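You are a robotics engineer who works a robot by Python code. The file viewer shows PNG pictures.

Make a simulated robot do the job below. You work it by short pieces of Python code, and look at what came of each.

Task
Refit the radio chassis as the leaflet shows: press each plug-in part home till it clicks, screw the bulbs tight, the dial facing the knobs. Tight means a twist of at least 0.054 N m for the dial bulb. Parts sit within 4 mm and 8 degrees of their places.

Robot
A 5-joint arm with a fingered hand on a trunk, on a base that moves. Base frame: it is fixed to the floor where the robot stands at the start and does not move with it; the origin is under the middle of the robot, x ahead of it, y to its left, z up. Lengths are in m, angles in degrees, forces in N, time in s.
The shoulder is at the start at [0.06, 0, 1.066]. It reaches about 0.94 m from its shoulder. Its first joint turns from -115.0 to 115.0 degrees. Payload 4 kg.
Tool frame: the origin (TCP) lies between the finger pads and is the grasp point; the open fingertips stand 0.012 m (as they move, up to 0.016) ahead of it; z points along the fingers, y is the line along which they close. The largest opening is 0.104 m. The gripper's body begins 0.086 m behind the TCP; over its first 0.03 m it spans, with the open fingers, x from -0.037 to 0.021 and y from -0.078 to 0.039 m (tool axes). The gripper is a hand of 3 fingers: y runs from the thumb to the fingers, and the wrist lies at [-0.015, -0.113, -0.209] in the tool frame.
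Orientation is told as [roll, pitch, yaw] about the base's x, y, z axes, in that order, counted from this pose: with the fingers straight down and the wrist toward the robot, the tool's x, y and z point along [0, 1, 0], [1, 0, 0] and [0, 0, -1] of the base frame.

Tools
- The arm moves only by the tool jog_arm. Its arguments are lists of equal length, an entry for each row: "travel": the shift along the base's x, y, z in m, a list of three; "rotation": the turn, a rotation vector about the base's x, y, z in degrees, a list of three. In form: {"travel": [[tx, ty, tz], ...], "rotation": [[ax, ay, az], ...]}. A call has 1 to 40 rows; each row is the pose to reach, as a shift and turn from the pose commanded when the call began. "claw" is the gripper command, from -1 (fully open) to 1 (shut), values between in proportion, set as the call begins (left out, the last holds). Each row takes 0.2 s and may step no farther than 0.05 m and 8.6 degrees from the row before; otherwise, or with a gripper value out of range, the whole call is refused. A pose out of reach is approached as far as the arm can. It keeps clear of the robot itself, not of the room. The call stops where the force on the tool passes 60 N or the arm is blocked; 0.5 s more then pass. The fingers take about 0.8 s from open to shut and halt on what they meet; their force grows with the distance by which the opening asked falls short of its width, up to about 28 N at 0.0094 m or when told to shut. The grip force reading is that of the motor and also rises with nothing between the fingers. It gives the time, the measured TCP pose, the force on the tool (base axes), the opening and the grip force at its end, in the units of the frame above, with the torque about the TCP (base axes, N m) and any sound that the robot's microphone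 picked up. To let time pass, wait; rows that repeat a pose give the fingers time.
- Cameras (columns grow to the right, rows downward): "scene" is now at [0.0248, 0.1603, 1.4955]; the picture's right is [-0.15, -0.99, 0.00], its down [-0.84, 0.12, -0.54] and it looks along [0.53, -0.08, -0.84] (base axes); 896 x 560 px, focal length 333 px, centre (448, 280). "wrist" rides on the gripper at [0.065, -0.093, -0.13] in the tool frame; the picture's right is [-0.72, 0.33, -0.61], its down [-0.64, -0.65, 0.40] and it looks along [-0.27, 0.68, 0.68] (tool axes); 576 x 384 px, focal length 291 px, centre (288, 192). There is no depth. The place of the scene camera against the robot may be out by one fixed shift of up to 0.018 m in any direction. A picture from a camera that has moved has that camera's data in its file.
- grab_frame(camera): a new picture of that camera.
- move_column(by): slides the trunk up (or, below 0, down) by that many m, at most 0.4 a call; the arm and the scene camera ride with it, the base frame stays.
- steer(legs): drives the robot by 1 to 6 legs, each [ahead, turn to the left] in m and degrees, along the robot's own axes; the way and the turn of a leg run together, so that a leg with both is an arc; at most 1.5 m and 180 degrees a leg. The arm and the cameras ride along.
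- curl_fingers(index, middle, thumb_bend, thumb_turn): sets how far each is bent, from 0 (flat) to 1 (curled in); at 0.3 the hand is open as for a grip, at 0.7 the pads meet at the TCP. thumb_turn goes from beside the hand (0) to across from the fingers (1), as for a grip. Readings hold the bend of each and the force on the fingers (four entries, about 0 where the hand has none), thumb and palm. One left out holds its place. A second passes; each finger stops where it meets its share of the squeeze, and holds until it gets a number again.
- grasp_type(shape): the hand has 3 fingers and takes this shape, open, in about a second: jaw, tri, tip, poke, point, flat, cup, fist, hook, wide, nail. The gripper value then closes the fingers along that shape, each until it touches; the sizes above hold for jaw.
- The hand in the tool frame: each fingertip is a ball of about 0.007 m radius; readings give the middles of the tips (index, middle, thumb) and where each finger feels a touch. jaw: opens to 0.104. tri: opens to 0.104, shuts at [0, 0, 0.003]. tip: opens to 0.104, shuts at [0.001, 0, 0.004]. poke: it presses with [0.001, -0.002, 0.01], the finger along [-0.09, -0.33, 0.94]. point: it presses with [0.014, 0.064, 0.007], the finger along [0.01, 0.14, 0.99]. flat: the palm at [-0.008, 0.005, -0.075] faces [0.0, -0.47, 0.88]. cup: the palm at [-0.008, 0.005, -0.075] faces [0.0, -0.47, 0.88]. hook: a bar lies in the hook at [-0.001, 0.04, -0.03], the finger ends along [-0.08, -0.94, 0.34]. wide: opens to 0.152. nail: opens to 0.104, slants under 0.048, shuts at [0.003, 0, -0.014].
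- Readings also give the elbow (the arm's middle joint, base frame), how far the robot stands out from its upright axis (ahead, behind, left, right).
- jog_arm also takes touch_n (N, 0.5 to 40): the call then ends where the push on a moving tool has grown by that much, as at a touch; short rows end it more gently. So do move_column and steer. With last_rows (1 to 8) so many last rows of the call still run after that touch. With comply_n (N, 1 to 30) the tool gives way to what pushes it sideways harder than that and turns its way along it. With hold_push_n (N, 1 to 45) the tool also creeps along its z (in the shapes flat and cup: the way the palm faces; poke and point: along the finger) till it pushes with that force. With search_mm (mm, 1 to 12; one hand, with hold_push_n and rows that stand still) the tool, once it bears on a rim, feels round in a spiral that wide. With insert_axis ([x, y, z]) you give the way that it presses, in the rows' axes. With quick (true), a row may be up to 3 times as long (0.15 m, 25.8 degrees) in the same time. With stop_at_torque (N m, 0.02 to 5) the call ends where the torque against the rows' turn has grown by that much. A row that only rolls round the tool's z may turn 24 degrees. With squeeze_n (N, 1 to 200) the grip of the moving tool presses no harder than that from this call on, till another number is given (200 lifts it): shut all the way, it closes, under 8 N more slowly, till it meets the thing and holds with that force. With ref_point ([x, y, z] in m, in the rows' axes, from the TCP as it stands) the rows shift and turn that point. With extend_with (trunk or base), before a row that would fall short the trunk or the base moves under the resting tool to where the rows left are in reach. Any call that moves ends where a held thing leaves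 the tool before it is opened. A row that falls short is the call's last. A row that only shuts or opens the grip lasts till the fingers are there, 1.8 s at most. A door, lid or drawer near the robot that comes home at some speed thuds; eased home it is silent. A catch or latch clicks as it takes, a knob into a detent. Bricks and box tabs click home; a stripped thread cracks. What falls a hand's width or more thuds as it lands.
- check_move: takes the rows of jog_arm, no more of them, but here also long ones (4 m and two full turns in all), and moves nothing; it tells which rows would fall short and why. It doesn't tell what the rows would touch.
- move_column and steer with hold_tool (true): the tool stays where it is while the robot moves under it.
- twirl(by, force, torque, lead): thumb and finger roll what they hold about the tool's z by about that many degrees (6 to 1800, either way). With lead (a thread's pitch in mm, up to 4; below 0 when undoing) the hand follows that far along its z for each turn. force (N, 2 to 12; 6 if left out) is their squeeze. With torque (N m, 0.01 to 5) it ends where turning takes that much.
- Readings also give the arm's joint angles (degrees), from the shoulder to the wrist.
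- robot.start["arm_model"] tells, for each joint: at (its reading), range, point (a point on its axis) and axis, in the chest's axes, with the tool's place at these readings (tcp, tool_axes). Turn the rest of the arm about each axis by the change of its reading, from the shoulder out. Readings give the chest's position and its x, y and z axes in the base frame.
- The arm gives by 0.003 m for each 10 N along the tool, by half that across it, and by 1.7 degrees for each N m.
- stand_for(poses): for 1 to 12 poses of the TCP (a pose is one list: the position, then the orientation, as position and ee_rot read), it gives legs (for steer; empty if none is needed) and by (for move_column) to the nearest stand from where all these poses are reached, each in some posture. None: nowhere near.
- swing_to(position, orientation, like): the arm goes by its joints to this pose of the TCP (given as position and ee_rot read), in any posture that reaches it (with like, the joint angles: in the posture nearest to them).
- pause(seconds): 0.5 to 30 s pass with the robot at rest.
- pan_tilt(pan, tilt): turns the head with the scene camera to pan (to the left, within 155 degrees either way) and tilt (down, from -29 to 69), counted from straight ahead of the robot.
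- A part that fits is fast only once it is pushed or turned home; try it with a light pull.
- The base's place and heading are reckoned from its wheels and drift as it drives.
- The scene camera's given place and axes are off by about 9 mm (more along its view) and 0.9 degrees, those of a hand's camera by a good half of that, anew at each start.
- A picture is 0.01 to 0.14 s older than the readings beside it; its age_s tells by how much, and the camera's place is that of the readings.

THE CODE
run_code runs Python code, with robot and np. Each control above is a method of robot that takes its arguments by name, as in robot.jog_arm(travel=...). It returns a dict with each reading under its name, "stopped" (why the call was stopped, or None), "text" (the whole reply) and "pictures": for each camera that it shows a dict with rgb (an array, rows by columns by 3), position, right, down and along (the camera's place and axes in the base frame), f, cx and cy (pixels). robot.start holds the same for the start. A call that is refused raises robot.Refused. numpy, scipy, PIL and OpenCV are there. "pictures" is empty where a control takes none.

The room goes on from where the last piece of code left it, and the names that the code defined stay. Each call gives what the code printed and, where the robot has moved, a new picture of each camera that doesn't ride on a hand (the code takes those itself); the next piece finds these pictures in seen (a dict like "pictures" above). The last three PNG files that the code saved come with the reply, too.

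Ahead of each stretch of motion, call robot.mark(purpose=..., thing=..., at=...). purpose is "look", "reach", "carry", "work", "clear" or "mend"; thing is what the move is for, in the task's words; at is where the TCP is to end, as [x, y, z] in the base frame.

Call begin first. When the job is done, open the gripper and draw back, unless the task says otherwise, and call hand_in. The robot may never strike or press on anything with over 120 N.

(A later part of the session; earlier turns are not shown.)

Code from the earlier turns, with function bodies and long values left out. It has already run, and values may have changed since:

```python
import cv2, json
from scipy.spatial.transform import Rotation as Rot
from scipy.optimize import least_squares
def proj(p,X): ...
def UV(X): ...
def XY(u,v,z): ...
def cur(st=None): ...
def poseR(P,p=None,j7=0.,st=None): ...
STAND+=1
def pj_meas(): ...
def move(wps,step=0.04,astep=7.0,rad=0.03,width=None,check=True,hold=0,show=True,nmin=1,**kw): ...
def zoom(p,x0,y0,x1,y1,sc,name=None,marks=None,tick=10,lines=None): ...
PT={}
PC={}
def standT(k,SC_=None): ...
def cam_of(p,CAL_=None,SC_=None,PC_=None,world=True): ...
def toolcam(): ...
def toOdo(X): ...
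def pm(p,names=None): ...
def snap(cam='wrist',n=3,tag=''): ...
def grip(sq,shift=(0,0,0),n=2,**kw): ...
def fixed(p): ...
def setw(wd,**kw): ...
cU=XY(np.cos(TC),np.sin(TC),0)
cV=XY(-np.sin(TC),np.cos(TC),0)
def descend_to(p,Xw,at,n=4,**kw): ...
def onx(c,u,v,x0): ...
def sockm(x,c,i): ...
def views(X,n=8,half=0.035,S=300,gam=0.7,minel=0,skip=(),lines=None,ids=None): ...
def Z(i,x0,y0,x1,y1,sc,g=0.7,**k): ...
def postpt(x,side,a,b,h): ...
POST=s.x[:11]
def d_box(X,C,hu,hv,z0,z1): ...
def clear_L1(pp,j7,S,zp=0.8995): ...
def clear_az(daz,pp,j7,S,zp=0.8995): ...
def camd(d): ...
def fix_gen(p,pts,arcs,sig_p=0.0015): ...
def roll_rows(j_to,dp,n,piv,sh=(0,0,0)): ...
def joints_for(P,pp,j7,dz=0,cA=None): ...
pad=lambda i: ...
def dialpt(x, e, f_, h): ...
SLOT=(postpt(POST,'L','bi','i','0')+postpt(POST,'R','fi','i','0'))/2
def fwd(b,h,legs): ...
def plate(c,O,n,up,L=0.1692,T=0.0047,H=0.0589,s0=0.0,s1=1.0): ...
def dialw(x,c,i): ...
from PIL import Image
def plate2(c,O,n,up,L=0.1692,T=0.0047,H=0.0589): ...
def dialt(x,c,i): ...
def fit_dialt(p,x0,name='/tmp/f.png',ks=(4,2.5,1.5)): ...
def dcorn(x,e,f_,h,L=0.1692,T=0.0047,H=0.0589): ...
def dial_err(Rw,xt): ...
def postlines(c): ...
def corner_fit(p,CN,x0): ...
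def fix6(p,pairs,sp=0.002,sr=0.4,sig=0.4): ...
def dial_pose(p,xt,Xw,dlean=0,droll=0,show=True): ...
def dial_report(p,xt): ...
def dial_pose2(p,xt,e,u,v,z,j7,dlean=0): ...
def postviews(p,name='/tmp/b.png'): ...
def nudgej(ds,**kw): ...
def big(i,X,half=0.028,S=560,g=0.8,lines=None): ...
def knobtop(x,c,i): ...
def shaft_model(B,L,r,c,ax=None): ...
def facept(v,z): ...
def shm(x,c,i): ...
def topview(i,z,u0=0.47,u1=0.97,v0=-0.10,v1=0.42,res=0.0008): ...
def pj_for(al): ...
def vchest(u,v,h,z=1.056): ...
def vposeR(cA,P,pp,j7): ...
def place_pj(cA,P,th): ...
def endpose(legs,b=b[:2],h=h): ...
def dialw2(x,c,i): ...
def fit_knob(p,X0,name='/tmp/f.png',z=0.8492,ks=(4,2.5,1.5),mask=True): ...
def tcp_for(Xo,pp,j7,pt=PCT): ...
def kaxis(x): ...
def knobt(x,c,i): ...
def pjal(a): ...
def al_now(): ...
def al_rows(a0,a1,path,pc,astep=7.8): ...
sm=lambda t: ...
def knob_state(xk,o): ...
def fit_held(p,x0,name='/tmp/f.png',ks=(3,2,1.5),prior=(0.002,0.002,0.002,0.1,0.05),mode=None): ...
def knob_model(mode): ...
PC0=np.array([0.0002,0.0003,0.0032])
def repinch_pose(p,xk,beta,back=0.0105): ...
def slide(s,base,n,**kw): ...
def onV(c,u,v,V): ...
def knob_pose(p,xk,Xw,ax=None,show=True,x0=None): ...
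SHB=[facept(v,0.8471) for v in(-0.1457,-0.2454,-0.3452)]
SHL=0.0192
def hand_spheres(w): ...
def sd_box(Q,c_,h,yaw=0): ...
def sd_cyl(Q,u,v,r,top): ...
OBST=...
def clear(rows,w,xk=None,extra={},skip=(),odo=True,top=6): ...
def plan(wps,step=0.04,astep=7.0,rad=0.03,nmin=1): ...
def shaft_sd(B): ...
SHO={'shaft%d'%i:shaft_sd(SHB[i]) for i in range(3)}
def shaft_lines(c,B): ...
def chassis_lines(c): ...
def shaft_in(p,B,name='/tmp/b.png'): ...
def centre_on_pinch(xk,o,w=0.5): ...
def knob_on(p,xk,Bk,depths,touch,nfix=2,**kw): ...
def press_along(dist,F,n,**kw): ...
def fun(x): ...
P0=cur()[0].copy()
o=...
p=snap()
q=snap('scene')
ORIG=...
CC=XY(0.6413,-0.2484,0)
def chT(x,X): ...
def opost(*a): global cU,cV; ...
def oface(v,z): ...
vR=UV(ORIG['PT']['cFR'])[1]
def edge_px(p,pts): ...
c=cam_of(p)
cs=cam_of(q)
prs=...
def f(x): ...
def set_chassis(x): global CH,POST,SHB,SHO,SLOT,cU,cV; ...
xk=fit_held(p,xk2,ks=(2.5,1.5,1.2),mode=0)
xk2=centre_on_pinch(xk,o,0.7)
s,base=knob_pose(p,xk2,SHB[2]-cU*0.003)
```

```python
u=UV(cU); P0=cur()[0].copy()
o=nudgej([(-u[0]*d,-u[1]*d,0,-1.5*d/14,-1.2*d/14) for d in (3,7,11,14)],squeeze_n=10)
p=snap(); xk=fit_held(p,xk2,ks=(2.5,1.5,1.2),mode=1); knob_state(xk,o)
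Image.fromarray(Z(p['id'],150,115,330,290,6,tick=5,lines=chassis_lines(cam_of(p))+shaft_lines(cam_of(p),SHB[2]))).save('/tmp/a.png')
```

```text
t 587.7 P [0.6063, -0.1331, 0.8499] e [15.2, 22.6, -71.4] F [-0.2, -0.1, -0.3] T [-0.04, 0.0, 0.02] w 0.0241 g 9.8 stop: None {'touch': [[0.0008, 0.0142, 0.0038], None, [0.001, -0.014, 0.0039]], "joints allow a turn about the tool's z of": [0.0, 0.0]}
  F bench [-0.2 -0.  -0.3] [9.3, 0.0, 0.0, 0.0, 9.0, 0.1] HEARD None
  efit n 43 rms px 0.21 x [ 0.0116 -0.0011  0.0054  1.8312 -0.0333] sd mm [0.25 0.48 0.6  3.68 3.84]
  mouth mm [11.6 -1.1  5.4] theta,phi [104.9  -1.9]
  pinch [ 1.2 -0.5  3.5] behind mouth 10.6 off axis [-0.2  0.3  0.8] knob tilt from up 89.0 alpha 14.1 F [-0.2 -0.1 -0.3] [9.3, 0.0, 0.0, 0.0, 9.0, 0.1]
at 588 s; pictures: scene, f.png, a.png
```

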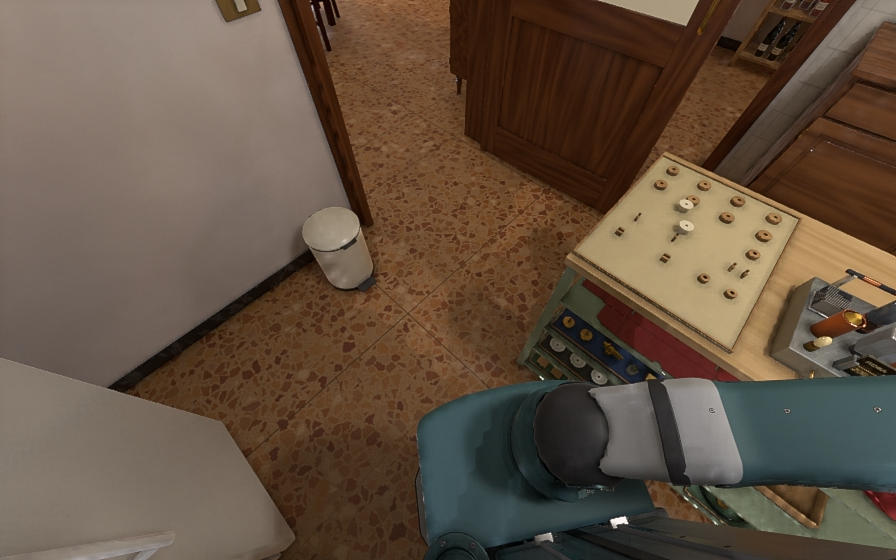

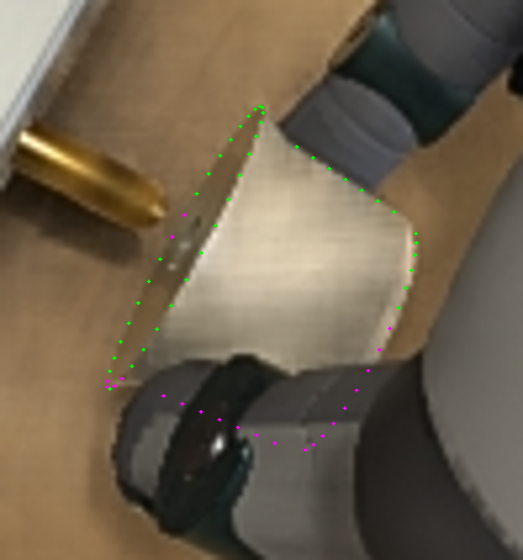

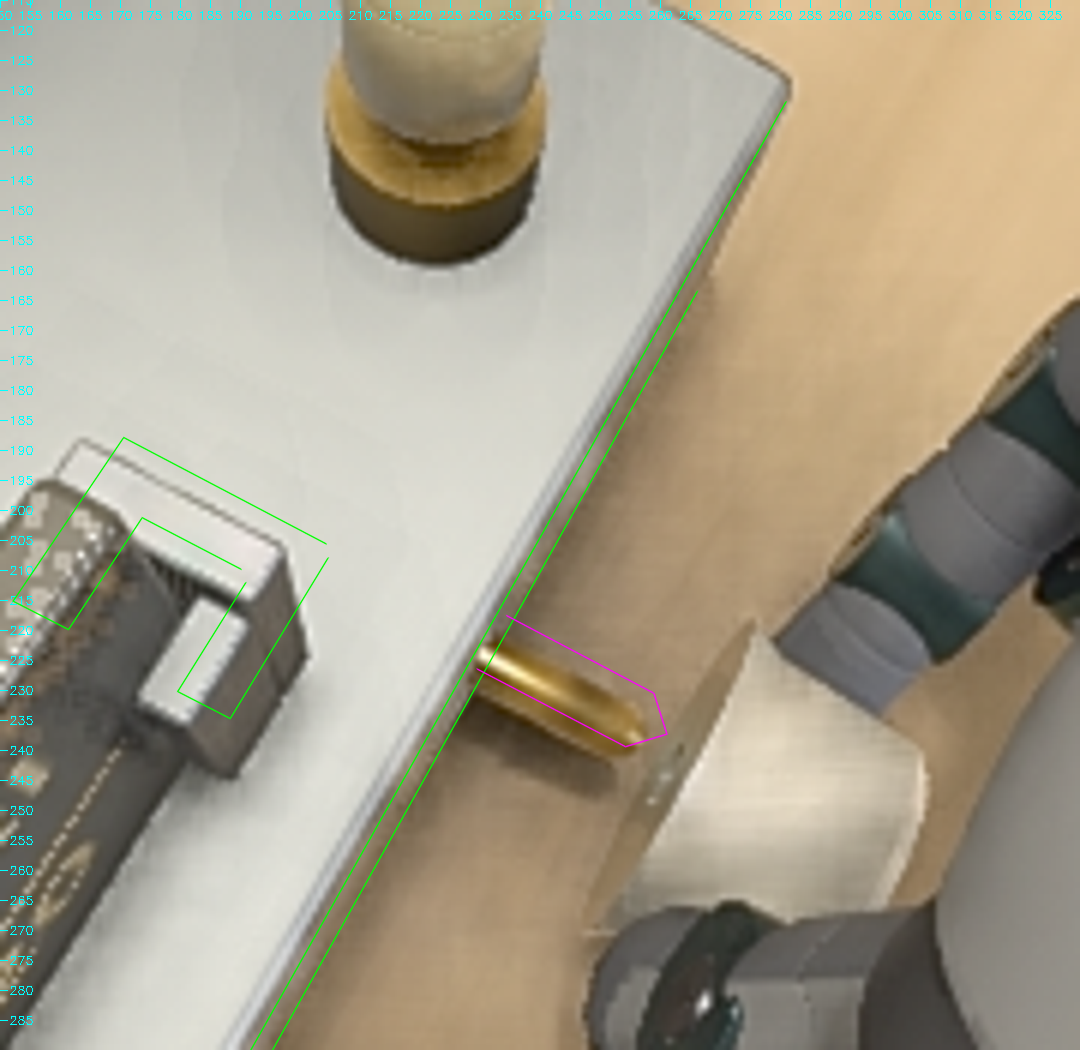

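```python
prs=[(opost('R','bo','o','B'),(163.2,187.8)),(opost('R','fo','o','B'),(197.6,205.8)),(opost('R','fo','e','F'),(181.3,235.8)),(opost('R','fi','e','F'),(172.7,231.2)),(opost('R','fo','e','0'),(188.7,245.0)),(opost('R','fo','o','0'),(202.0,224.3)),(oface(vR,0.8702),(281.8,128.7))]
fix6(p,[(chT(CH,X),np.array(u)) for X,u in prs],sp=0.002,sr=0.3,sig=0.5)
Bk=shaft_in(p,SHB[2]); xk2=centre_on_pinch(xk,o,0.7); s,base=knob_pose(p,xk2,Bk-cU*SHL)
```

```text
fix6 mm [-2.4 -1.  -0. ] deg [-0.31 -0.15  0.64] res [ 0.7  0.4  0.1  0.5 -0.1 -0.3 -0.3 -0.4  0.2  0.4 -0.3  0.2 -0.5 -1.1]
  efit n 24 rms px 0.22 x [0.0002 0.     0.0029] sd mm [0.05 0.22 0.06]
  depth to pinch mm 0.8
  to go (along, left, up) mm [ 3.4 -1.5 -1. ] axis yaw,elev [-0.1  1.2] p,j7 [70.4 46.5] -> [72.4 46.5] (array([104.4,  52.4,  69.5,  40.4,  46.5]), np.float64(0.0)) y tilt -24.0
at 588 s; pictures: b.png
```

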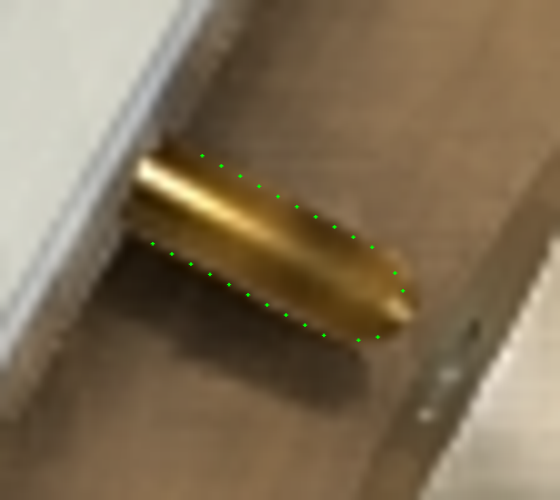

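```python
o=knob_on(p,xk2,Bk+[0,0,0.0004],[-2.4,-1.2,0.5,2.5,5,7.5,10,12.5,14.5,16.2,17.8,19.4],5)
p=snap()
Image.fromarray(Z(p['id'],195,130,335,300,6,tick=5)).save('/tmp/b.png')
```

```text
t 590.6 P [0.627, -0.128, 0.8493] e [13.7, 24.6, -71.4] F [-3.1, 0.0, 0.8] T [0.0, 0.0, 0.0] w 0.0233 g 9.9 stop: None {'touch': [[0.0, 0.0136, 0.0033], None, [0.0001, -0.0156, 0.0047]], "joints allow a turn about the tool's z of": [0.0, 0.0]}
  on shaft mm 18.2 F (along,left,up) [-2.9  1.1  0.8] [9.6, 0.1, 0.0, 0.1, 10.5, 0.2] HEARD None
at 591 s; pictures: scene, b.png
```

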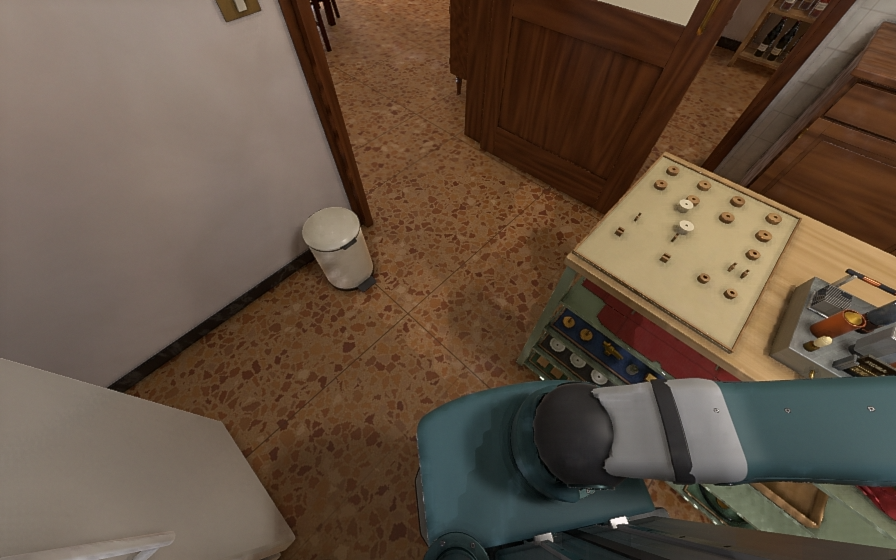

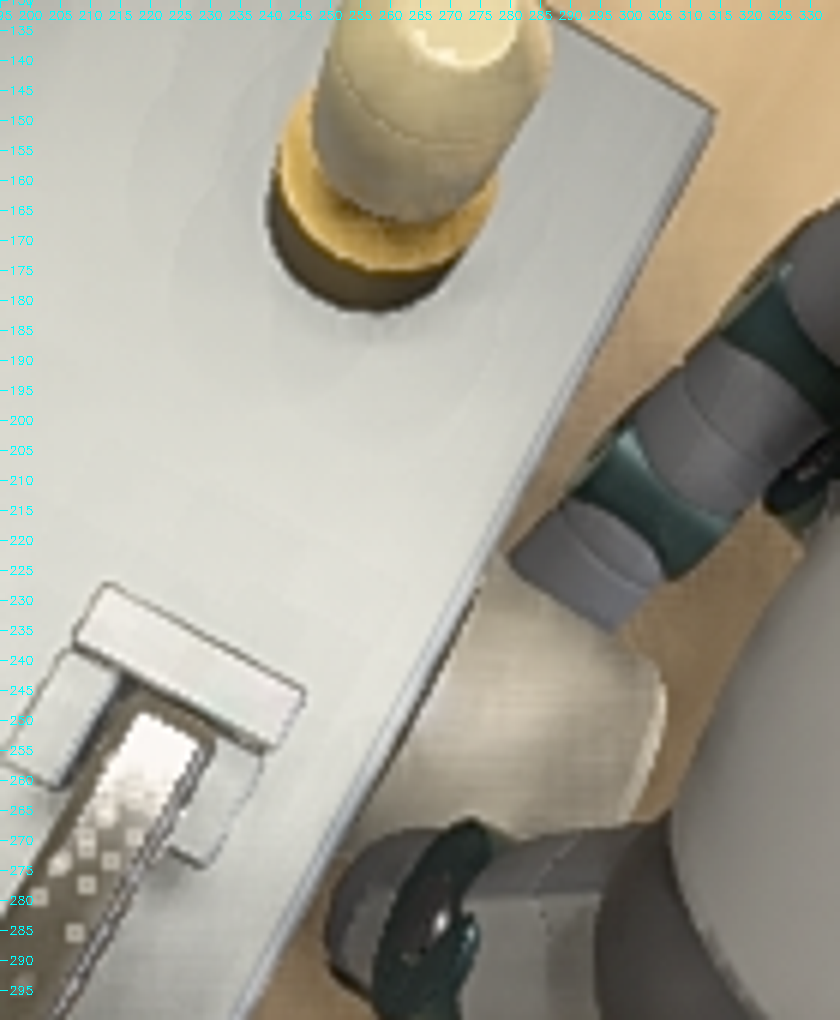

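```python
u=UV(cU); P0=cur()[0].copy(); pA=p
o=nudgej([(u[0]*d,u[1]*d,-z,0,0) for d,z in((1,0.5),(2.5,2),(4,3.8),(5.5,5.4),(7,6.6),(8.5,7.4),(8.5,7.4),(8.5,7.4))],squeeze_n=20); print(o['fingertips'],UV(np.array(o.get('mean force'))),UV(cur()[0]-P0)*1000)
p=snap()
Image.fromarray(Z(p['id'],195,130,335,300,6,tick=5)).save('/tmp/b.png')
def scene_shift(q0,q1,box=(780,265,896,372)):
    x0,y0,x1,y1=box; g=lambda q:cv2.cvtColor(q['rgb'],cv2.COLOR_RGB2GRAY).astype(np.float32)
    out=[]
    for b in((800,265,896,320),(775,320,860,372),(690,240,760,330)):
        W=np.eye(2,3,dtype=np.float32); a=g(q0)[b[1]:b[3],b[0]:b[2]]; b_=g(q1)[b[1]:b[3],b[0]:b[2]]
        try: cv2.findTransformECC(a,b_,W,cv2.MOTION_TRANSLATION); out.append(W[:,2].round(2).tolist())
        except Exception as e: out.append(None)
    print('  scene px shift: chassis back, chassis front, tray',out)
q1=snap('scene'); scene_shift(q,q1)
```

```text
t 592.3 P [0.6338, -0.1277, 0.8476] e [14.0, 24.4, -71.0] F [-11.1, -4.8, 10.8] T [0.01, 0.07, -0.05] w 0.0224 g 19.4 stop: None {'mean force': [-11.08, -4.56, 10.88], 'touch': [[-0.0003, 0.0134, 0.0037], None, [-0.0023, -0.0163, 0.0032]], "joints allow a turn about the tool's z of": [0.0, 0.0]}
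  F bench [-12.1  -0.6  10.8] [18.1, 0.0, 0.0, 0.1, 22.3, 0.0] HEARD None
[[-0.0004, 0.017, 0.0029], [-0.0091, -0.0015, -0.0577], [-0.0024, -0.0192, 0.0029]] [-11.9759  -0.37    10.88  ] [ 6.6104 -2.9234 -0.4913]
  scene px shift: chassis back, chassis front, tray [[-0.9100000262260437, -0.6499999761581421], [0.5099999904632568, -0.3499999940395355], [-0.03999999910593033, -0.03999999910593033]]
at 592 s; pictures: scene, b.png
```

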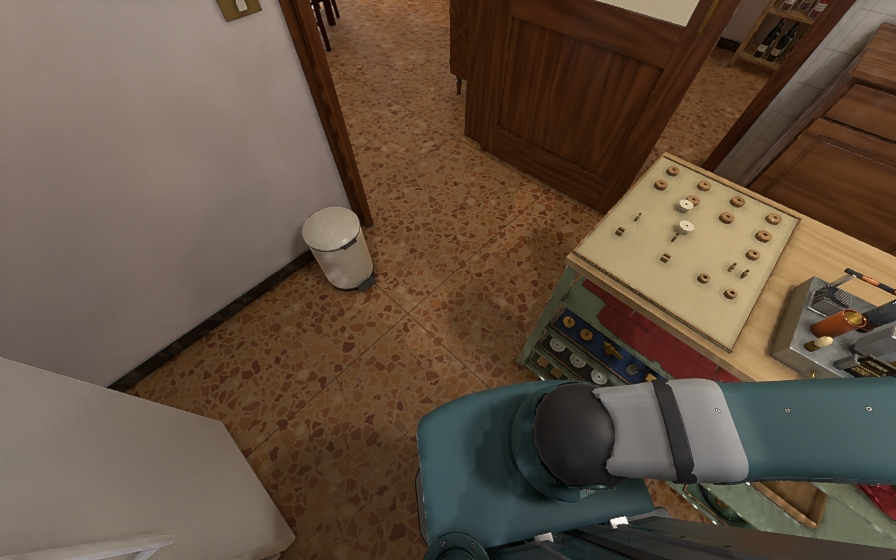

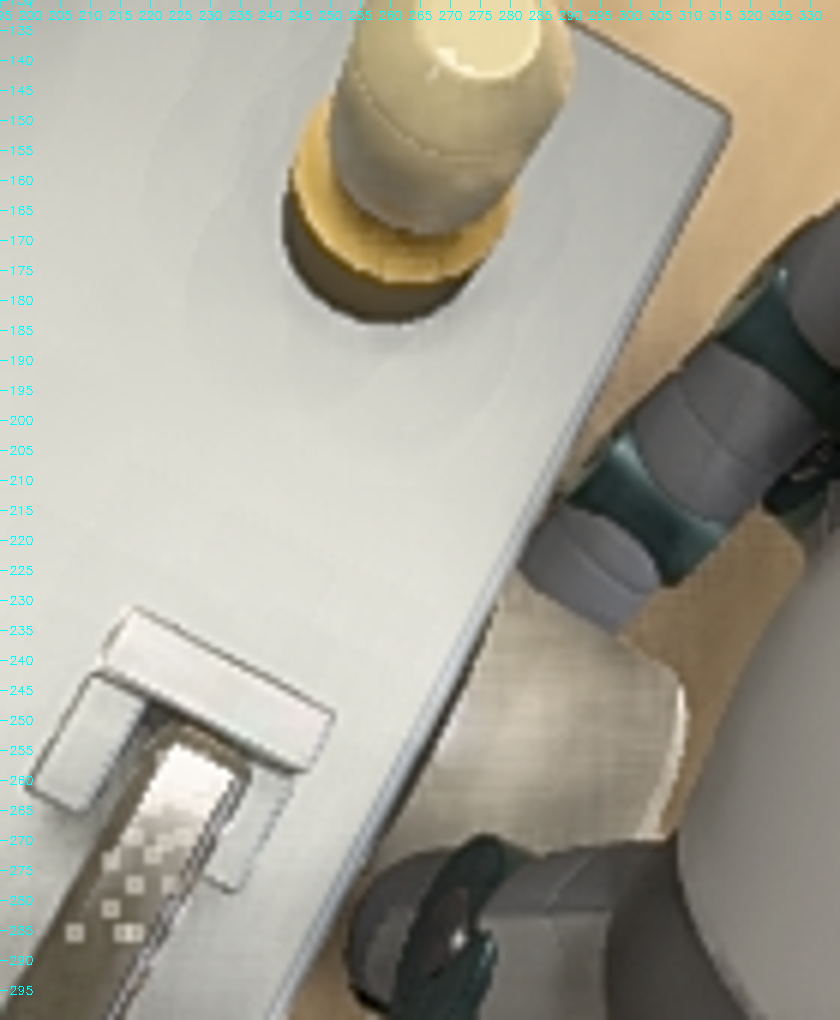

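```python
robot.mark(purpose='clear',thing='knob',at=(cur()[0]+[0,0,0.05]).tolist())
o=nudgej([(-u[0]*d,-u[1]*d-0.1*d,z,0,0) for d,z in((2,2),(4,4.5),(5.2,6.2),(5.4,6.6))],squeeze_n=10)
if abs(o['force'][2])>3 or abs(UV(np.array(o['force']))[1])>3: print('loaded still')
else:
    o=setw(0.042)
p=snap()
Image.fromarray(Z(p['id'],195,130,345,320,5.5,tick=5)).save('/tmp/b.png')
q2=snap('scene'); scene_shift(q,q2)
```

```text
t 593.3 P [0.6311, -0.1275, 0.8501] e [13.8, 24.6, -71.2] F [-2.2, -1.7, 1.4] T [-0.03, 0.0, 0.04] w 0.0235 g 10.3 stop: None {'touch': [[0.001, 0.0141, 0.0036], None, [-0.0001, -0.0143, 0.0019]], "joints allow a turn about the tool's z of": [0.0, 0.0]}
  F bench [-2.7 -0.8  1.4] [11.0, 0.0, 0.1, 0.0, 10.7, 0.1] HEARD None
t 594.5 P [0.6327, -0.1265, 0.8476] e [13.7, 24.6, -71.2] F [0.7, -0.3, 0.5] T [0.01, 0.01, 0.02] w 0.0424 g 0.0 stop: None {'mean force': [-0.66, -1.0, 0.65], "joints allow a turn about the tool's z of": [0.0, 0.0]}
  scene px shift: chassis back, chassis front, tray [[-0.5899999737739563, -0.7400000095367432], [0.75, -0.09000000357627869], [0.0, -0.0]]
at 594 s; pictures: scene, b.png
```

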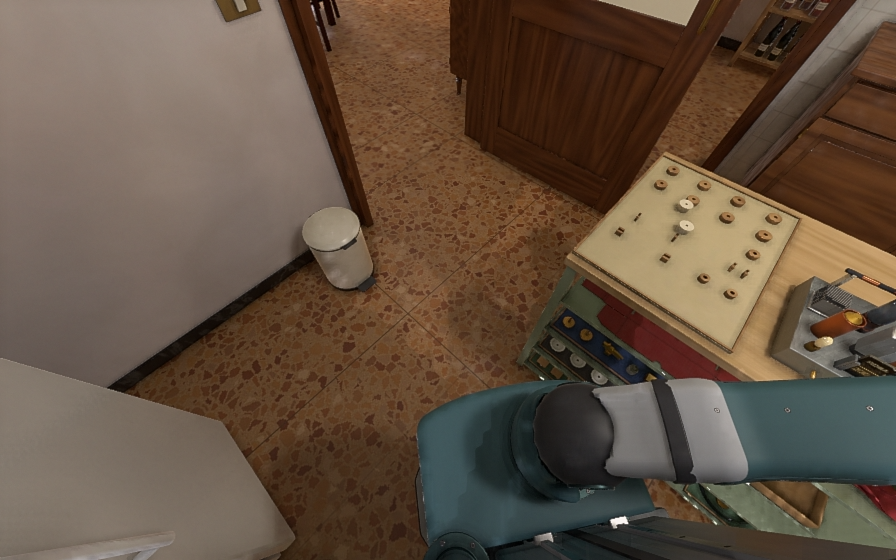

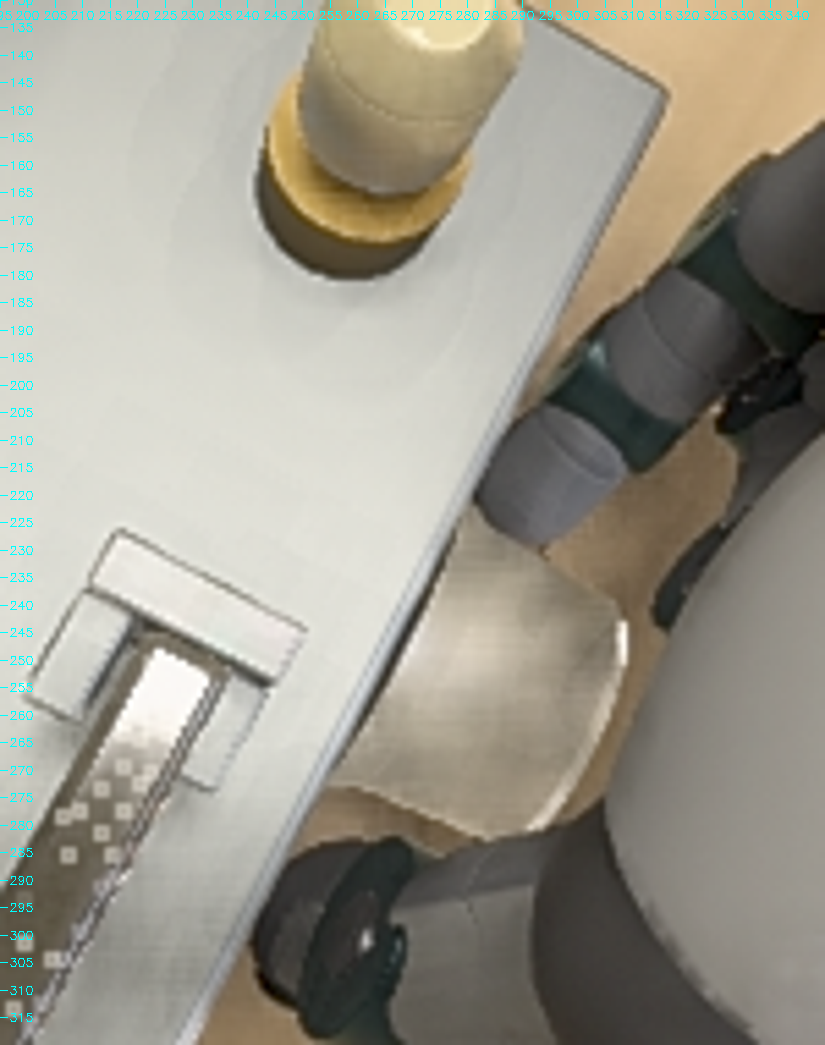

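```python
def boxlines(c,u0,u1,v0,v1,z0,z1,col=(255,0,255)):
    P=lambda u,v,z:XY(u,v,z); L=[[P(u0,v0,z),P(u1,v0,z),P(u1,v1,z),P(u0,v1,z),P(u0,v0,z)] for z in(z0,z1)]+[[P(u,v,z0),P(u,v,z1)] for u in(u0,u1) for v in(v0,v1)]
    return [(proj(c,np.array(l)),col) for l in L]
Image.fromarray(views(XY(0.707,0.180,0.835),n=12,half=0.025,gam=0.8,skip=range(0,22),lines=lambda c:boxlines(c,0.698,0.716,0.177,0.183,0.8268,0.843))).save('/tmp/a.png')
```

```text
[(33, 177, 46, 45), (32, 194, 50, 45), (79, 221, 79, 10), (130, 232, 45, 20), (129, 235, 45, 20), (116, 242, 38, 30), (115, 243, 38, 30), (128, 253, 50, 20), (91, 269, 44, 0), (170, 275, 29, 14), (171, 275, 29, 14), (113, 277, 46, 31), (90, 292, 48, 0), (47, 301, 79, -29), (46, 301, 79, -25), (95, 337, 59, 5), (144, 339, 52, -34), (101, 355, 56, 29), (138, 381, 50, -2)]
at 594 s; pictures: a.png
```

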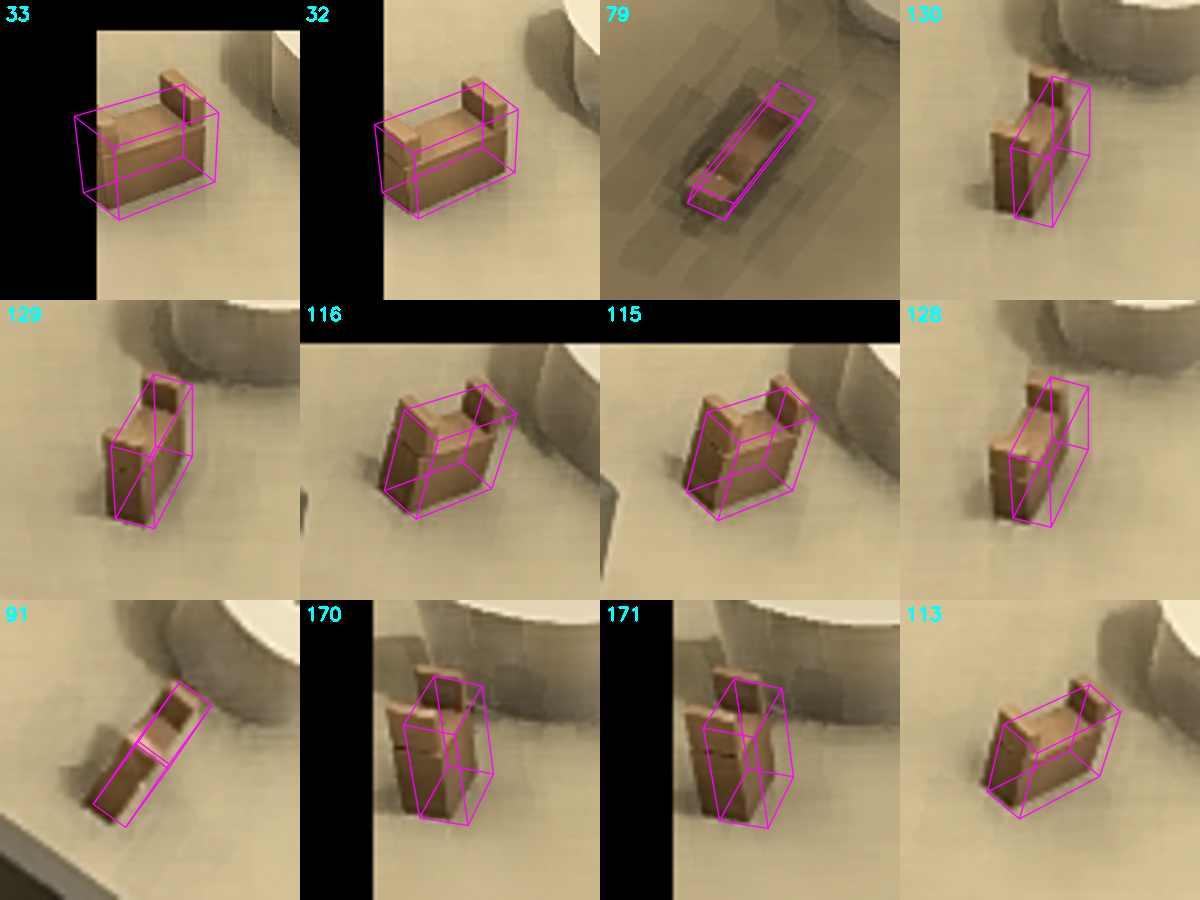

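```python
OBST['rodR']=lambda Q:sd_box(Q,[0.7075,0.1815,0.835],[0.0087,0.0032,0.009]); OBST['rodL']=lambda Q:sd_box(Q,[0.7075,0.2805,0.835],[0.0087,0.0032,0.009])
K2=XY(0.7483,0.1764,0.8487); K1=XY(0.821,0.2064,0.8487)
KO=lambda K:(lambda Q:sd_cyl(Q,*UV(K)[:2],0.0171,0.8487))
def put_pose(P,kt,e,beta,x0=(65,10)):
    return least_squares(lambda x:[(poseR(P,*x)@kt)[2]-np.sin(np.radians(e)),poseR(P,*x)[2,1]-np.sin(np.radians(beta))],x0).x
def chain(P,kt,e,b1,b2):
    x=put_pose(P,kt,e,b1); k=poseR(P,*x)@kt; k[2]=0; k/=np.linalg.norm(k); k=k*np.cos(np.radians(4.6))+[0,0,np.sin(np.radians(4.6))]
    y=least_squares(lambda x:[poseR(P,*x)[:,1]@k,poseR(P,*x)[2,1]-np.sin(np.radians(b2))],[38,25]).x; k2=poseR(P,*y).T@k
    return x.round(1),y.round(1),round(np.degrees(np.arctan2(k2[0],-k2[2])),1),round(np.degrees(np.arctan2(*UV(k)[[1,0]])),1)
Pp=toOdo(XY(0.76,0.11,0.845))
for th in(52,56,60,63):
    kt=kaxis([0,0,0,np.radians(th),0])
    print(th,[chain(Pp,kt,31,b1,13) for b1 in(-14,-18,-22)])
for K,nm in((K2,'K2'),(K1,'K1')):
  for al,dep in((52,0.009),(56,0.009),(60,0.009),(60,0.0075),(63,0.0075)):
    pa,ja=pjal(al); T=tcp_for(toOdo(K-[0,0,dep]),pa,ja,PC0); print(nm,al,dep,joints_for(T,pa,ja)[0],end=''); clear([(T,poseR(T,pa,ja))],0.0275,None,{'K1':KO(K1)} if nm=='K2' else {},top=4)
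```

```text
52 [(array([ 66.4, -14.6]), array([39.9, -3.5]), np.float64(82.5), np.float64(88.0)), (array([ 70.5, -15. ]), array([40. , -1.2]), np.float64(84.4), np.float64(86.0)), (array([ 74.6, -15. ]), array([40. ,  1.6]), np.float64(86.6), np.float64(83.6))]
56 [(array([66.9, -4.8]), array([39.8,  6.3]), np.float64(90.2), np.float64(79.5)), (array([71. , -3.6]), array([39.4, 10.5]), np.float64(93.6), np.float64(75.8)), (array([75., -1.]), array([38.5, 16.5]), np.float64(98.5), np.float64(70.7))]
60 [(array([66.9,  5.1]), array([38.5, 16.3]), np.float64(98.3), np.float64(70.8)), (array([70.8,  8.1]), array([37.1, 22.7]), np.float64(103.7), np.float64(65.5)), (array([74.7, 13.2]), array([34. , 31.9]), np.float64(112.0), np.float64(57.9))]
63 [(array([66.6, 12.4]), array([36.8, 23.9]), np.float64(104.7), np.float64(64.5)), (array([70.3, 16.5]), array([34.1, 31.8]), np.float64(111.9), np.float64(58.0)), (array([73.9, 23.1]), array([28.4, 43.3]), np.float64(123.6), np.float64(49.0))]
K2 52 0.009 [ 54.1  46.8 107.5 -34.8  64.8]  clearance [('rodR', np.float64(0.5), 'thumb', 0), ('tray', np.float64(4.9), 'thumb', 0), ('bench', np.float64(11.2), 'thumb', 0), ('dialhR', np.float64(29.8), 'body', 0)]
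K2 56 0.009 [ 54.1  48.  108.3 -39.8  67.9]  clearance [('rodR', np.float64(0.1), 'thumb', 0), ('tray', np.float64(4.8), 'thumb', 0), ('bench', np.float64(11.1), 'thumb', 0), ('dialhR', np.float64(23.1), 'body', 0)]
K2 60 0.009 [ 54.1  49.5 108.9 -44.8  70.8]  clearance [('rodR', np.float64(-0.4), 'thumb', 0), ('tray', np.float64(4.8), 'thumb', 0), ('bench', np.float64(11.1), 'thumb', 0), ('dialhR', np.float64(16.2), 'body', 0)]
K2 60 0.0075 [ 54.1  49.3 108.9 -44.7  70.8]  clearance [('rodR', np.float64(0.5), 'thumb', 0), ('tray', np.float64(6.3), 'thumb', 0), ('bench', np.float64(12.6), 'thumb', 0), ('dialhR', np.float64(17.7), 'body', 0)]
K2 63 0.0075 [ 54.1  50.5 109.2 -48.4  72.9]  clearance [('rodR', np.float64(0.1), 'thumb', 0), ('tray', np.float64(6.3), 'thumb', 0), ('dialhR', np.float64(12.5), 'body', 0), ('bench', np.float64(12.6), 'thumb', 0)]
K1 52 0.009 [ 51.6  54.2  90.  -24.8  64.8]  clearance [('tray', np.float64(4.9), 'thumb', 0), ('ringK1', np.float64(5.3), 'index', 0), ('bench', np.float64(11.2), 'thumb', 0), ('rodR', np.float64(25.4), 'body', 0)]
K1 56 0.009 [ 51.6  55.1  91.1 -29.7  67.9]  clearance [('tray', np.float64(4.8), 'thumb', 0), ('ringK1', np.float64(5.9), 'index', 0), ('bench', np.float64(11.1), 'thumb', 0), ('rodR', np.float64(18.6), 'body', 0)]
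K1 60 0.009 [ 51.6  56.2  91.9 -34.6  70.8]  clearance [('tray', np.float64(4.8), 'thumb', 0), ('ringK1', np.float64(6.4), 'index', 0), ('bench', np.float64(11.1), 'thumb', 0), ('rodR', np.float64(11.7), 'body', 0)]
K1 60 0.0075 [ 51.6  56.   92.  -34.5  70.8]  clearance [('tray', np.float64(6.3), 'thumb', 0), ('ringK1', np.float64(6.5), 'index', 0), ('bench', np.float64(12.6), 'thumb', 0), ('rodR', np.float64(13.2), 'body', 0)]
K1 63 0.0075 [ 51.6  57.   92.3 -38.1  72.9]  clearance [('tray', np.float64(6.3), 'thumb', 0), ('ringK1', np.float64(6.8), 'index', 0), ('rodR', np.float64(8.0), 'body', 0), ('bench', np.float64(12.6), 'thumb', 0)]
at 594 s; pictures: none, as the robot has not moved
```

```python
def pj_ab(P,al,be): return least_squares(lambda x:[poseR(P,*x)[2,1]-np.sin(np.radians(be)),poseR(P,*x)[2,0]-np.sin(np.radians(al))],[25,70]).x
for al,be,dep in((60,0,0.007),(62,-3,0.007),(64,-4,0.007),(64,-3,0.0075),(66,-5,0.0075),(62,0,0.007)):
    G=toOdo(K2-[0,0,dep]); x=pj_ab(G,al,be); T=tcp_for(G,*x,PC0); R=poseR(T,*x); kt=R[2]
    print(al,be,dep,x.round(1),[chain(Pp,kt,29,b1,13) for b1 in(-22,-25)])
    for w in(0.0265,0.02): clear([(T,R)],w,None,{'K1':KO(K1)},top=3,skip=('bench',))
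```

```text
60 0 0.007 [23.5 70.8] [(array([74.9,  5.4]), array([37.2, 22. ]), np.float64(103.1), np.float64(66.0)), (array([77.8, 10.1]), array([34.8, 29.9]), np.float64(110.1), np.float64(59.6))]
  clearance [('rodR', np.float64(0.3), 'thumb', 0), ('tray', np.float64(6.8), 'thumb', 0), ('dialhR', np.float64(18.2), 'body', 0)]
  clearance [('rodR', np.float64(-1.5), 'thumb', 0), ('tray', np.float64(6.8), 'thumb', 0), ('dialhR', np.float64(18.2), 'body', 0)]
62 -3 0.007 [23.8 74.8] [(array([74.9,  8.2]), array([37.6, 20.6]), np.float64(101.9), np.float64(67.3)), (array([77.7, 12.4]), array([35.6, 27.7]), np.float64(108.2), np.float64(61.3))]
  clearance [('rodR', np.float64(1.3), 'thumb', 0), ('tray', np.float64(6.2), 'index', 0), ('dialhR', np.float64(18.0), 'body', 0)]
  clearance [('rodR', np.float64(-0.7), 'thumb', 0), ('tray', np.float64(6.6), 'index', 0), ('dialhR', np.float64(18.0), 'body', 0)]
64 -4 0.007 [22.8 77.2] [(array([74.6, 14.1]), array([36.3, 25.5]), np.float64(106.1), np.float64(63.2)), (array([77.4, 19.1]), array([33.3, 33.7]), np.float64(113.8), np.float64(56.4))]
  clearance [('rodR', np.float64(1.3), 'thumb', 0), ('tray', np.float64(5.8), 'index', 0), ('dialhR', np.float64(15.4), 'body', 0)]
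  clearance [('rodR', np.float64(-0.8), 'thumb', 0), ('tray', np.float64(6.2), 'index', 0), ('dialhR', np.float64(15.4), 'body', 0)]
64 -3 0.0075 [22.3 76.2] [(array([74.5, 15.2]), array([35.4, 28.1]), np.float64(108.5), np.float64(61.0)), (array([77.3, 20.6]), array([31.7, 37.1]), np.float64(117.1), np.float64(53.8))]
  clearance [('rodR', np.float64(0.6), 'thumb', 0), ('tray', np.float64(5.7), 'index', 0), ('dialhR', np.float64(14.0), 'body', 0)]
  clearance [('rodR', np.float64(-1.7), 'thumb', 0), ('tray', np.float64(6.1), 'index', 0), ('dialhR', np.float64(14.0), 'body', 0)]
66 -5 0.0075 [21.7 79.5] [(array([74.2, 20.1]), array([34.6, 30.5]), np.float64(110.7), np.float64(59.1)), (array([76.9, 25.7]), array([30.4, 39.7]), np.float64(119.7), np.float64(51.8))]
  clearance [('rodR', np.float64(1.0), 'thumb', 0), ('tray', np.float64(4.8), 'index', 0), ('dialhR', np.float64(12.2), 'body', 0)]
  clearance [('rodR', np.float64(-1.5), 'thumb', 0), ('tray', np.float64(5.4), 'index', 0), ('dialhR', np.float64(12.2), 'body', 0)]
62 0 0.007 [22.  72.2] [(array([74.7, 12.4]), array([34.9, 29.7]), np.float64(110.0), np.float64(59.7)), (array([77.4, 18.3]), array([30.5, 39.5]), np.float64(119.5), np.float64(52.0))]
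  clearance [('rodR', np.float64(-0.0), 'thumb', 0), ('tray', np.float64(6.8), 'thumb', 0), ('dialhR', np.float64(14.8), 'body', 0)]
  clearance [('rodR', np.float64(-2.1), 'thumb', 0), ('tray', np.float64(6.8), 'thumb', 0), ('dialhR', np.float64(14.8), 'body', 0)]
at 594 s; pictures: none, as the robot has not moved
```

```python
print(onx(toolcam(),265,282,0.008).round(4))
set_chassis(CH+[0.0015,0.0,0.011])
MO={'knobR':lambda Q:sd_box(Q,UV(SHB[2]-cU*0.014),[0.011,0.016,0.016],1.5)}
G=toOdo(K2-[0,0,0.007]); xa=pj_ab(G,63.5,-4); T=tcp_for(G,*xa,PC0)
P_,R_=cur(); p0,j0=pj_meas(); Rz,t=standT(STAND)
wps=[(P_-Rz.T@cU*0.036+[0,0,0.004],p0,j0),(toOdo(XY(0.505,-0.29,0.945)),62,50),(toOdo(XY(0.60,-0.06,0.995)),42,62),(T+[0,0,0.085],xa[0]+4,xa[1]-3),(T+[0,0,0.027],*xa)]
rad=[0.014,0.06,0.08,0.04]
rows=plan(wps,rad=rad,step=0.045); print(len(rows)); clear(rows[1:],0.028,None,{**SHO,**MO,'K1':KO(K1),'K2':KO(K2)},top=8)
```

```text
[ 0.008  -0.0282 -0.0126]
18
  clearance [('K2', np.float64(13.6), 'index', 16), ('knobR', np.float64(13.7), 'index', 0), ('row', np.float64(20.1), 'index', 7), ('shaft2', np.float64(22.4), 'index', 0), ('bench', np.float64(23.3), 'index', 0), ('dial', np.float64(24.5), 'index', 4), ('rodR', np.float64(24.9), 'thumb', 16), ('tray', np.float64(32.7), 'index', 16)]
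at 594 s; pictures: none, as the robot has not moved
```

```python
robot.mark(purpose='reach',thing='knob',at=T.tolist())
o=move(wps,rad=rad,step=0.045)
p=snap(); K2=fit_knob(p,K2); Pw,Rw=fixed(p); print(p['st']['fingertips'],'knob in tool',Rw.T@(K2-[0,0,0.007]-Pw),'tilt',np.degrees(np.arcsin(Rw[2])))
zoom(p,0,0,576,384,2,'/tmp/a.png',marks=pm(p,['cFL','cBL','cFR','T1','K1']),tick=20,lines=chassis_lines(cam_of(p))+boxlines(cam_of(p),0.699,0.716,0.1785,0.1845,0.8268,0.844))
```

```text
t 598.5 P [0.6412, 0.4362, 0.8697] e [64.0, 4.3, -33.4] F [-0.2, -0.5, -0.1] T [-0.02, 0.01, 0.0] w 0.0427 g 0.0 stop: None {"joints allow a turn about the tool's z of": [0.0, 0.0]}
   err mm [-1.6 -0.3 -0.3] rot [ 0.35  0.13 -0.2 ]
  efit n 27 rms px 0.13 x [0.6395 0.4296 0.8486] sd mm [0.7  0.22 0.74]
  knob [0.7497 0.1772 0.8486]
[[0.0005, 0.0278, 0.004], [-0.0087, -0.0039, -0.0474], [0.0003, -0.0291, 0.0026]] knob in tool [-0.0214  0.003   0.0163] tilt [ 63.4973  -4.2198 -26.1123]
at 598 s; pictures: scene, f.png, a.png
```

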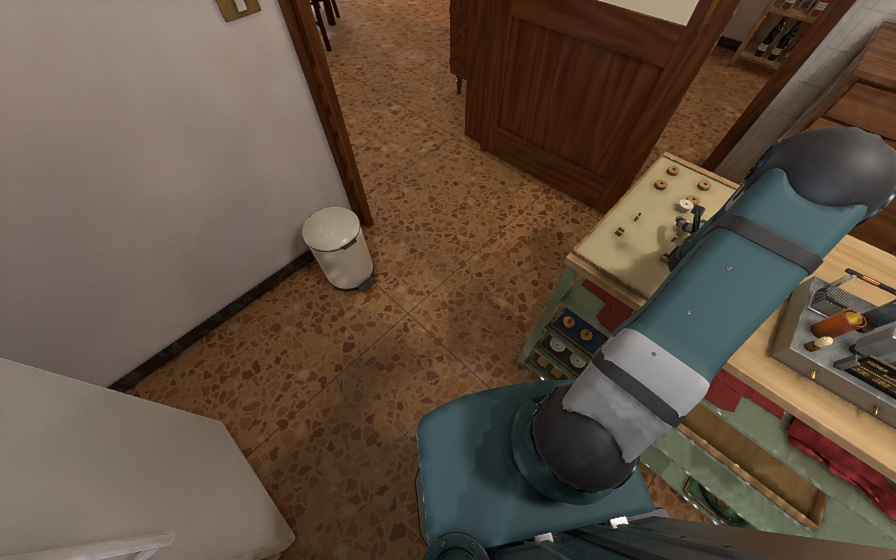

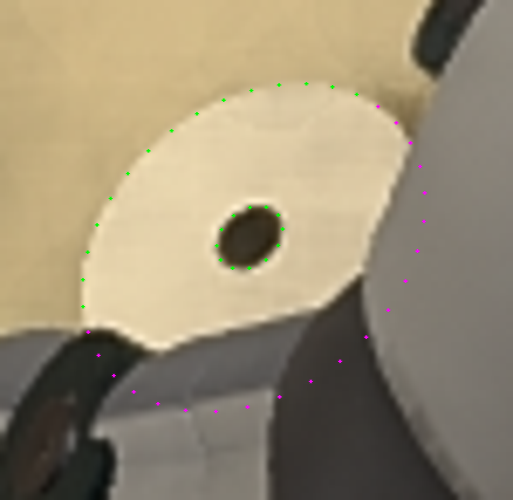

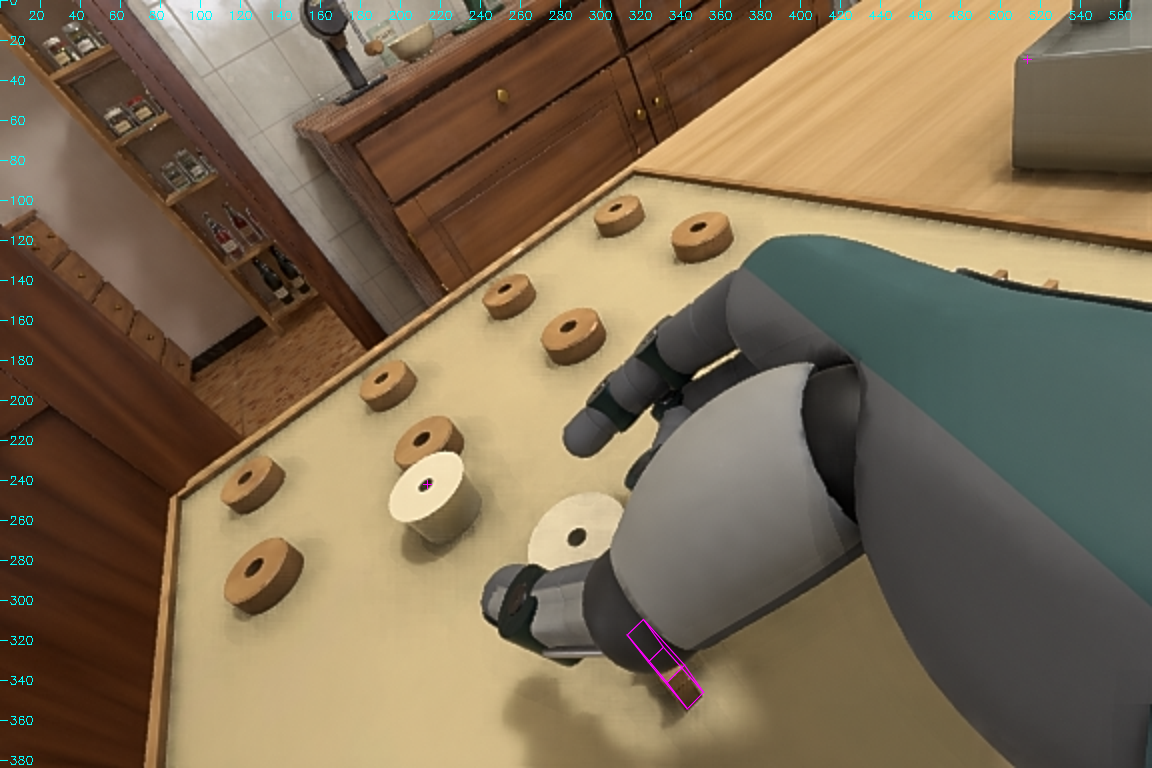

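```python
o=descend_to(p,K2-[0,0,0.007],PC0+[0,-0.0006,0],n=5,touch_n=3)
p=snap(); K2=fit_knob(p,K2); Pw,Rw=fixed(p); d=K2-[0,0,0.007]-Pw-Rw@PC0; hd=np.cross(Rw[:,1],[0,0,1.]); hd*=np.sign(hd@Rw[:,0])
print(p['st']['fingertips'],'off: ahead %.1f  y %.1f  up %.1f'%(d@hd*1e3,d@Rw[:,1]*1e3,d[2]*1e3))
zoom(p,200,170,380,350,5,'/tmp/a.png',tick=10,lines=boxlines(cam_of(p),0.699,0.716,0.1785,0.1845,0.8268,0.844))
```

```text
go mm [  2.7   0.2 -25.4]
t 599.9 P [0.6449, 0.4363, 0.8458] e [63.8, 4.3, -33.4] F [0.2, -0.7, 0.2] T [-0.04, 0.01, -0.04] w 0.0427 g 0.0 stop: None {"joints allow a turn about the tool's z of": [0.0, 0.0]}
  efit n 40 rms px 0.12 x [0.639  0.4308 0.8497] sd mm [0.33 0.12 0.35]
  knob [0.7497 0.1784 0.8497]
[[0.0005, 0.0278, 0.004], [-0.0087, -0.0039, -0.0474], [0.0003, -0.0291, 0.0026]] off: ahead -1.4  y -2.4  up -0.5
at 600 s; pictures: scene, f.png, a.png
```

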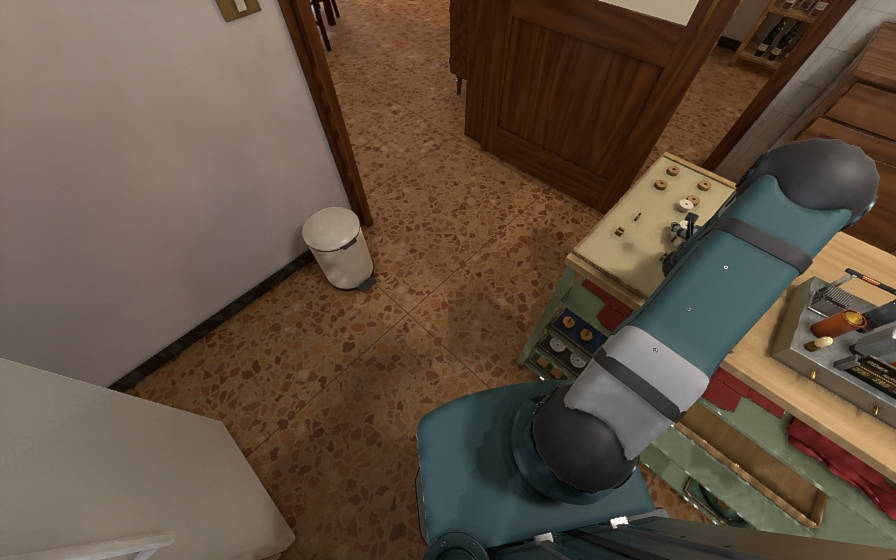

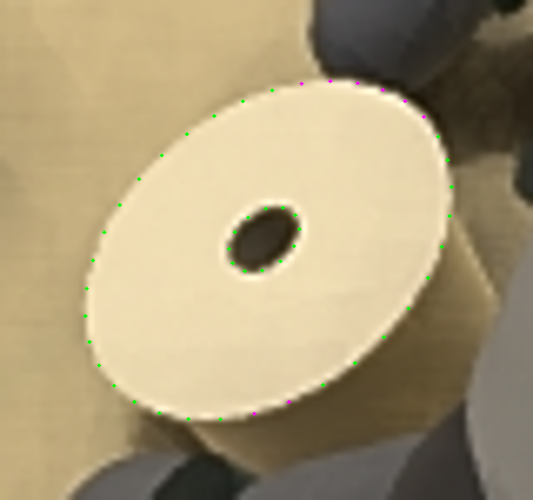

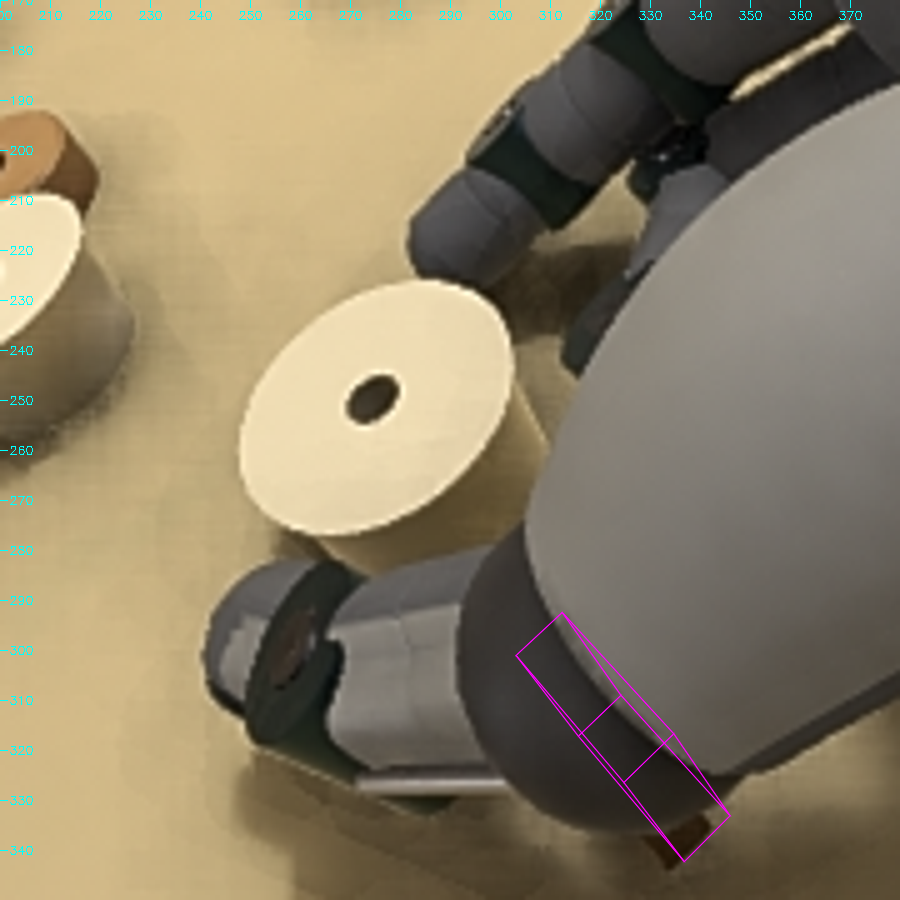

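```python
Rz,t=standT(STAND)
o=grip(8,shift=Rz.T@(hd*-0.0012+Rw[:,1]*-0.0014),n=6)
if o['finger forces'][0]<2: o=grip(8,n=1)
p=snap(); Pw,Rw=fixed(p); kt=Rw[2]; x0=np.r_[PC0+0.007*kt,np.arctan2(kt[0],-kt[2]),np.arcsin(kt[1])]
xk=fit_held(p,x0,mode=2); knob_state(xk,o)
```

```text
t 601.5 P [0.6436, 0.436, 0.8463] e [63.8, 4.3, -33.4] F [-0.5, 0.8, -1.0] T [0.01, 0.02, 0.02] w 0.0271 g 8.3 stop: None {'mean force': [0.13, 0.03, 0.09], 'touch': [[0.0, 0.0139, 0.0033], None, [0.0015, -0.0169, 0.0034]], "joints allow a turn about the tool's z of": [0.0, 0.0]}
   fingers [6.2, 0.0, 0.0, 0.0, 6.0, 0.0] [[-0.0001, 0.0189, 0.0036], [-0.0078, -0.0037, -0.0525], [0.0001, -0.0224, 0.0026]] {'touch': [[0.0, 0.0139, 0.0033], None, [0.0015, -0.0169, 0.0034]]}
  efit n 48 rms px 0.19 x [ 0.0068 -0.0014  0.0004  1.1177 -0.0604] sd mm [0.21 0.32 0.45 5.91 8.92]
  mouth mm [ 6.8 -1.4  0.4] theta,phi [64.  -3.5]
  pinch [ 0.  -1.7  3.1] behind mouth 7.3 off axis [-0.3 -0.8 -0.5] knob tilt from up 0.9 alpha 63.4 F [-0.5  0.8 -1. ] [6.2, 0.0, 0.0, 0.0, 6.0, 0.0]
at 601 s; pictures: scene, f.png
```

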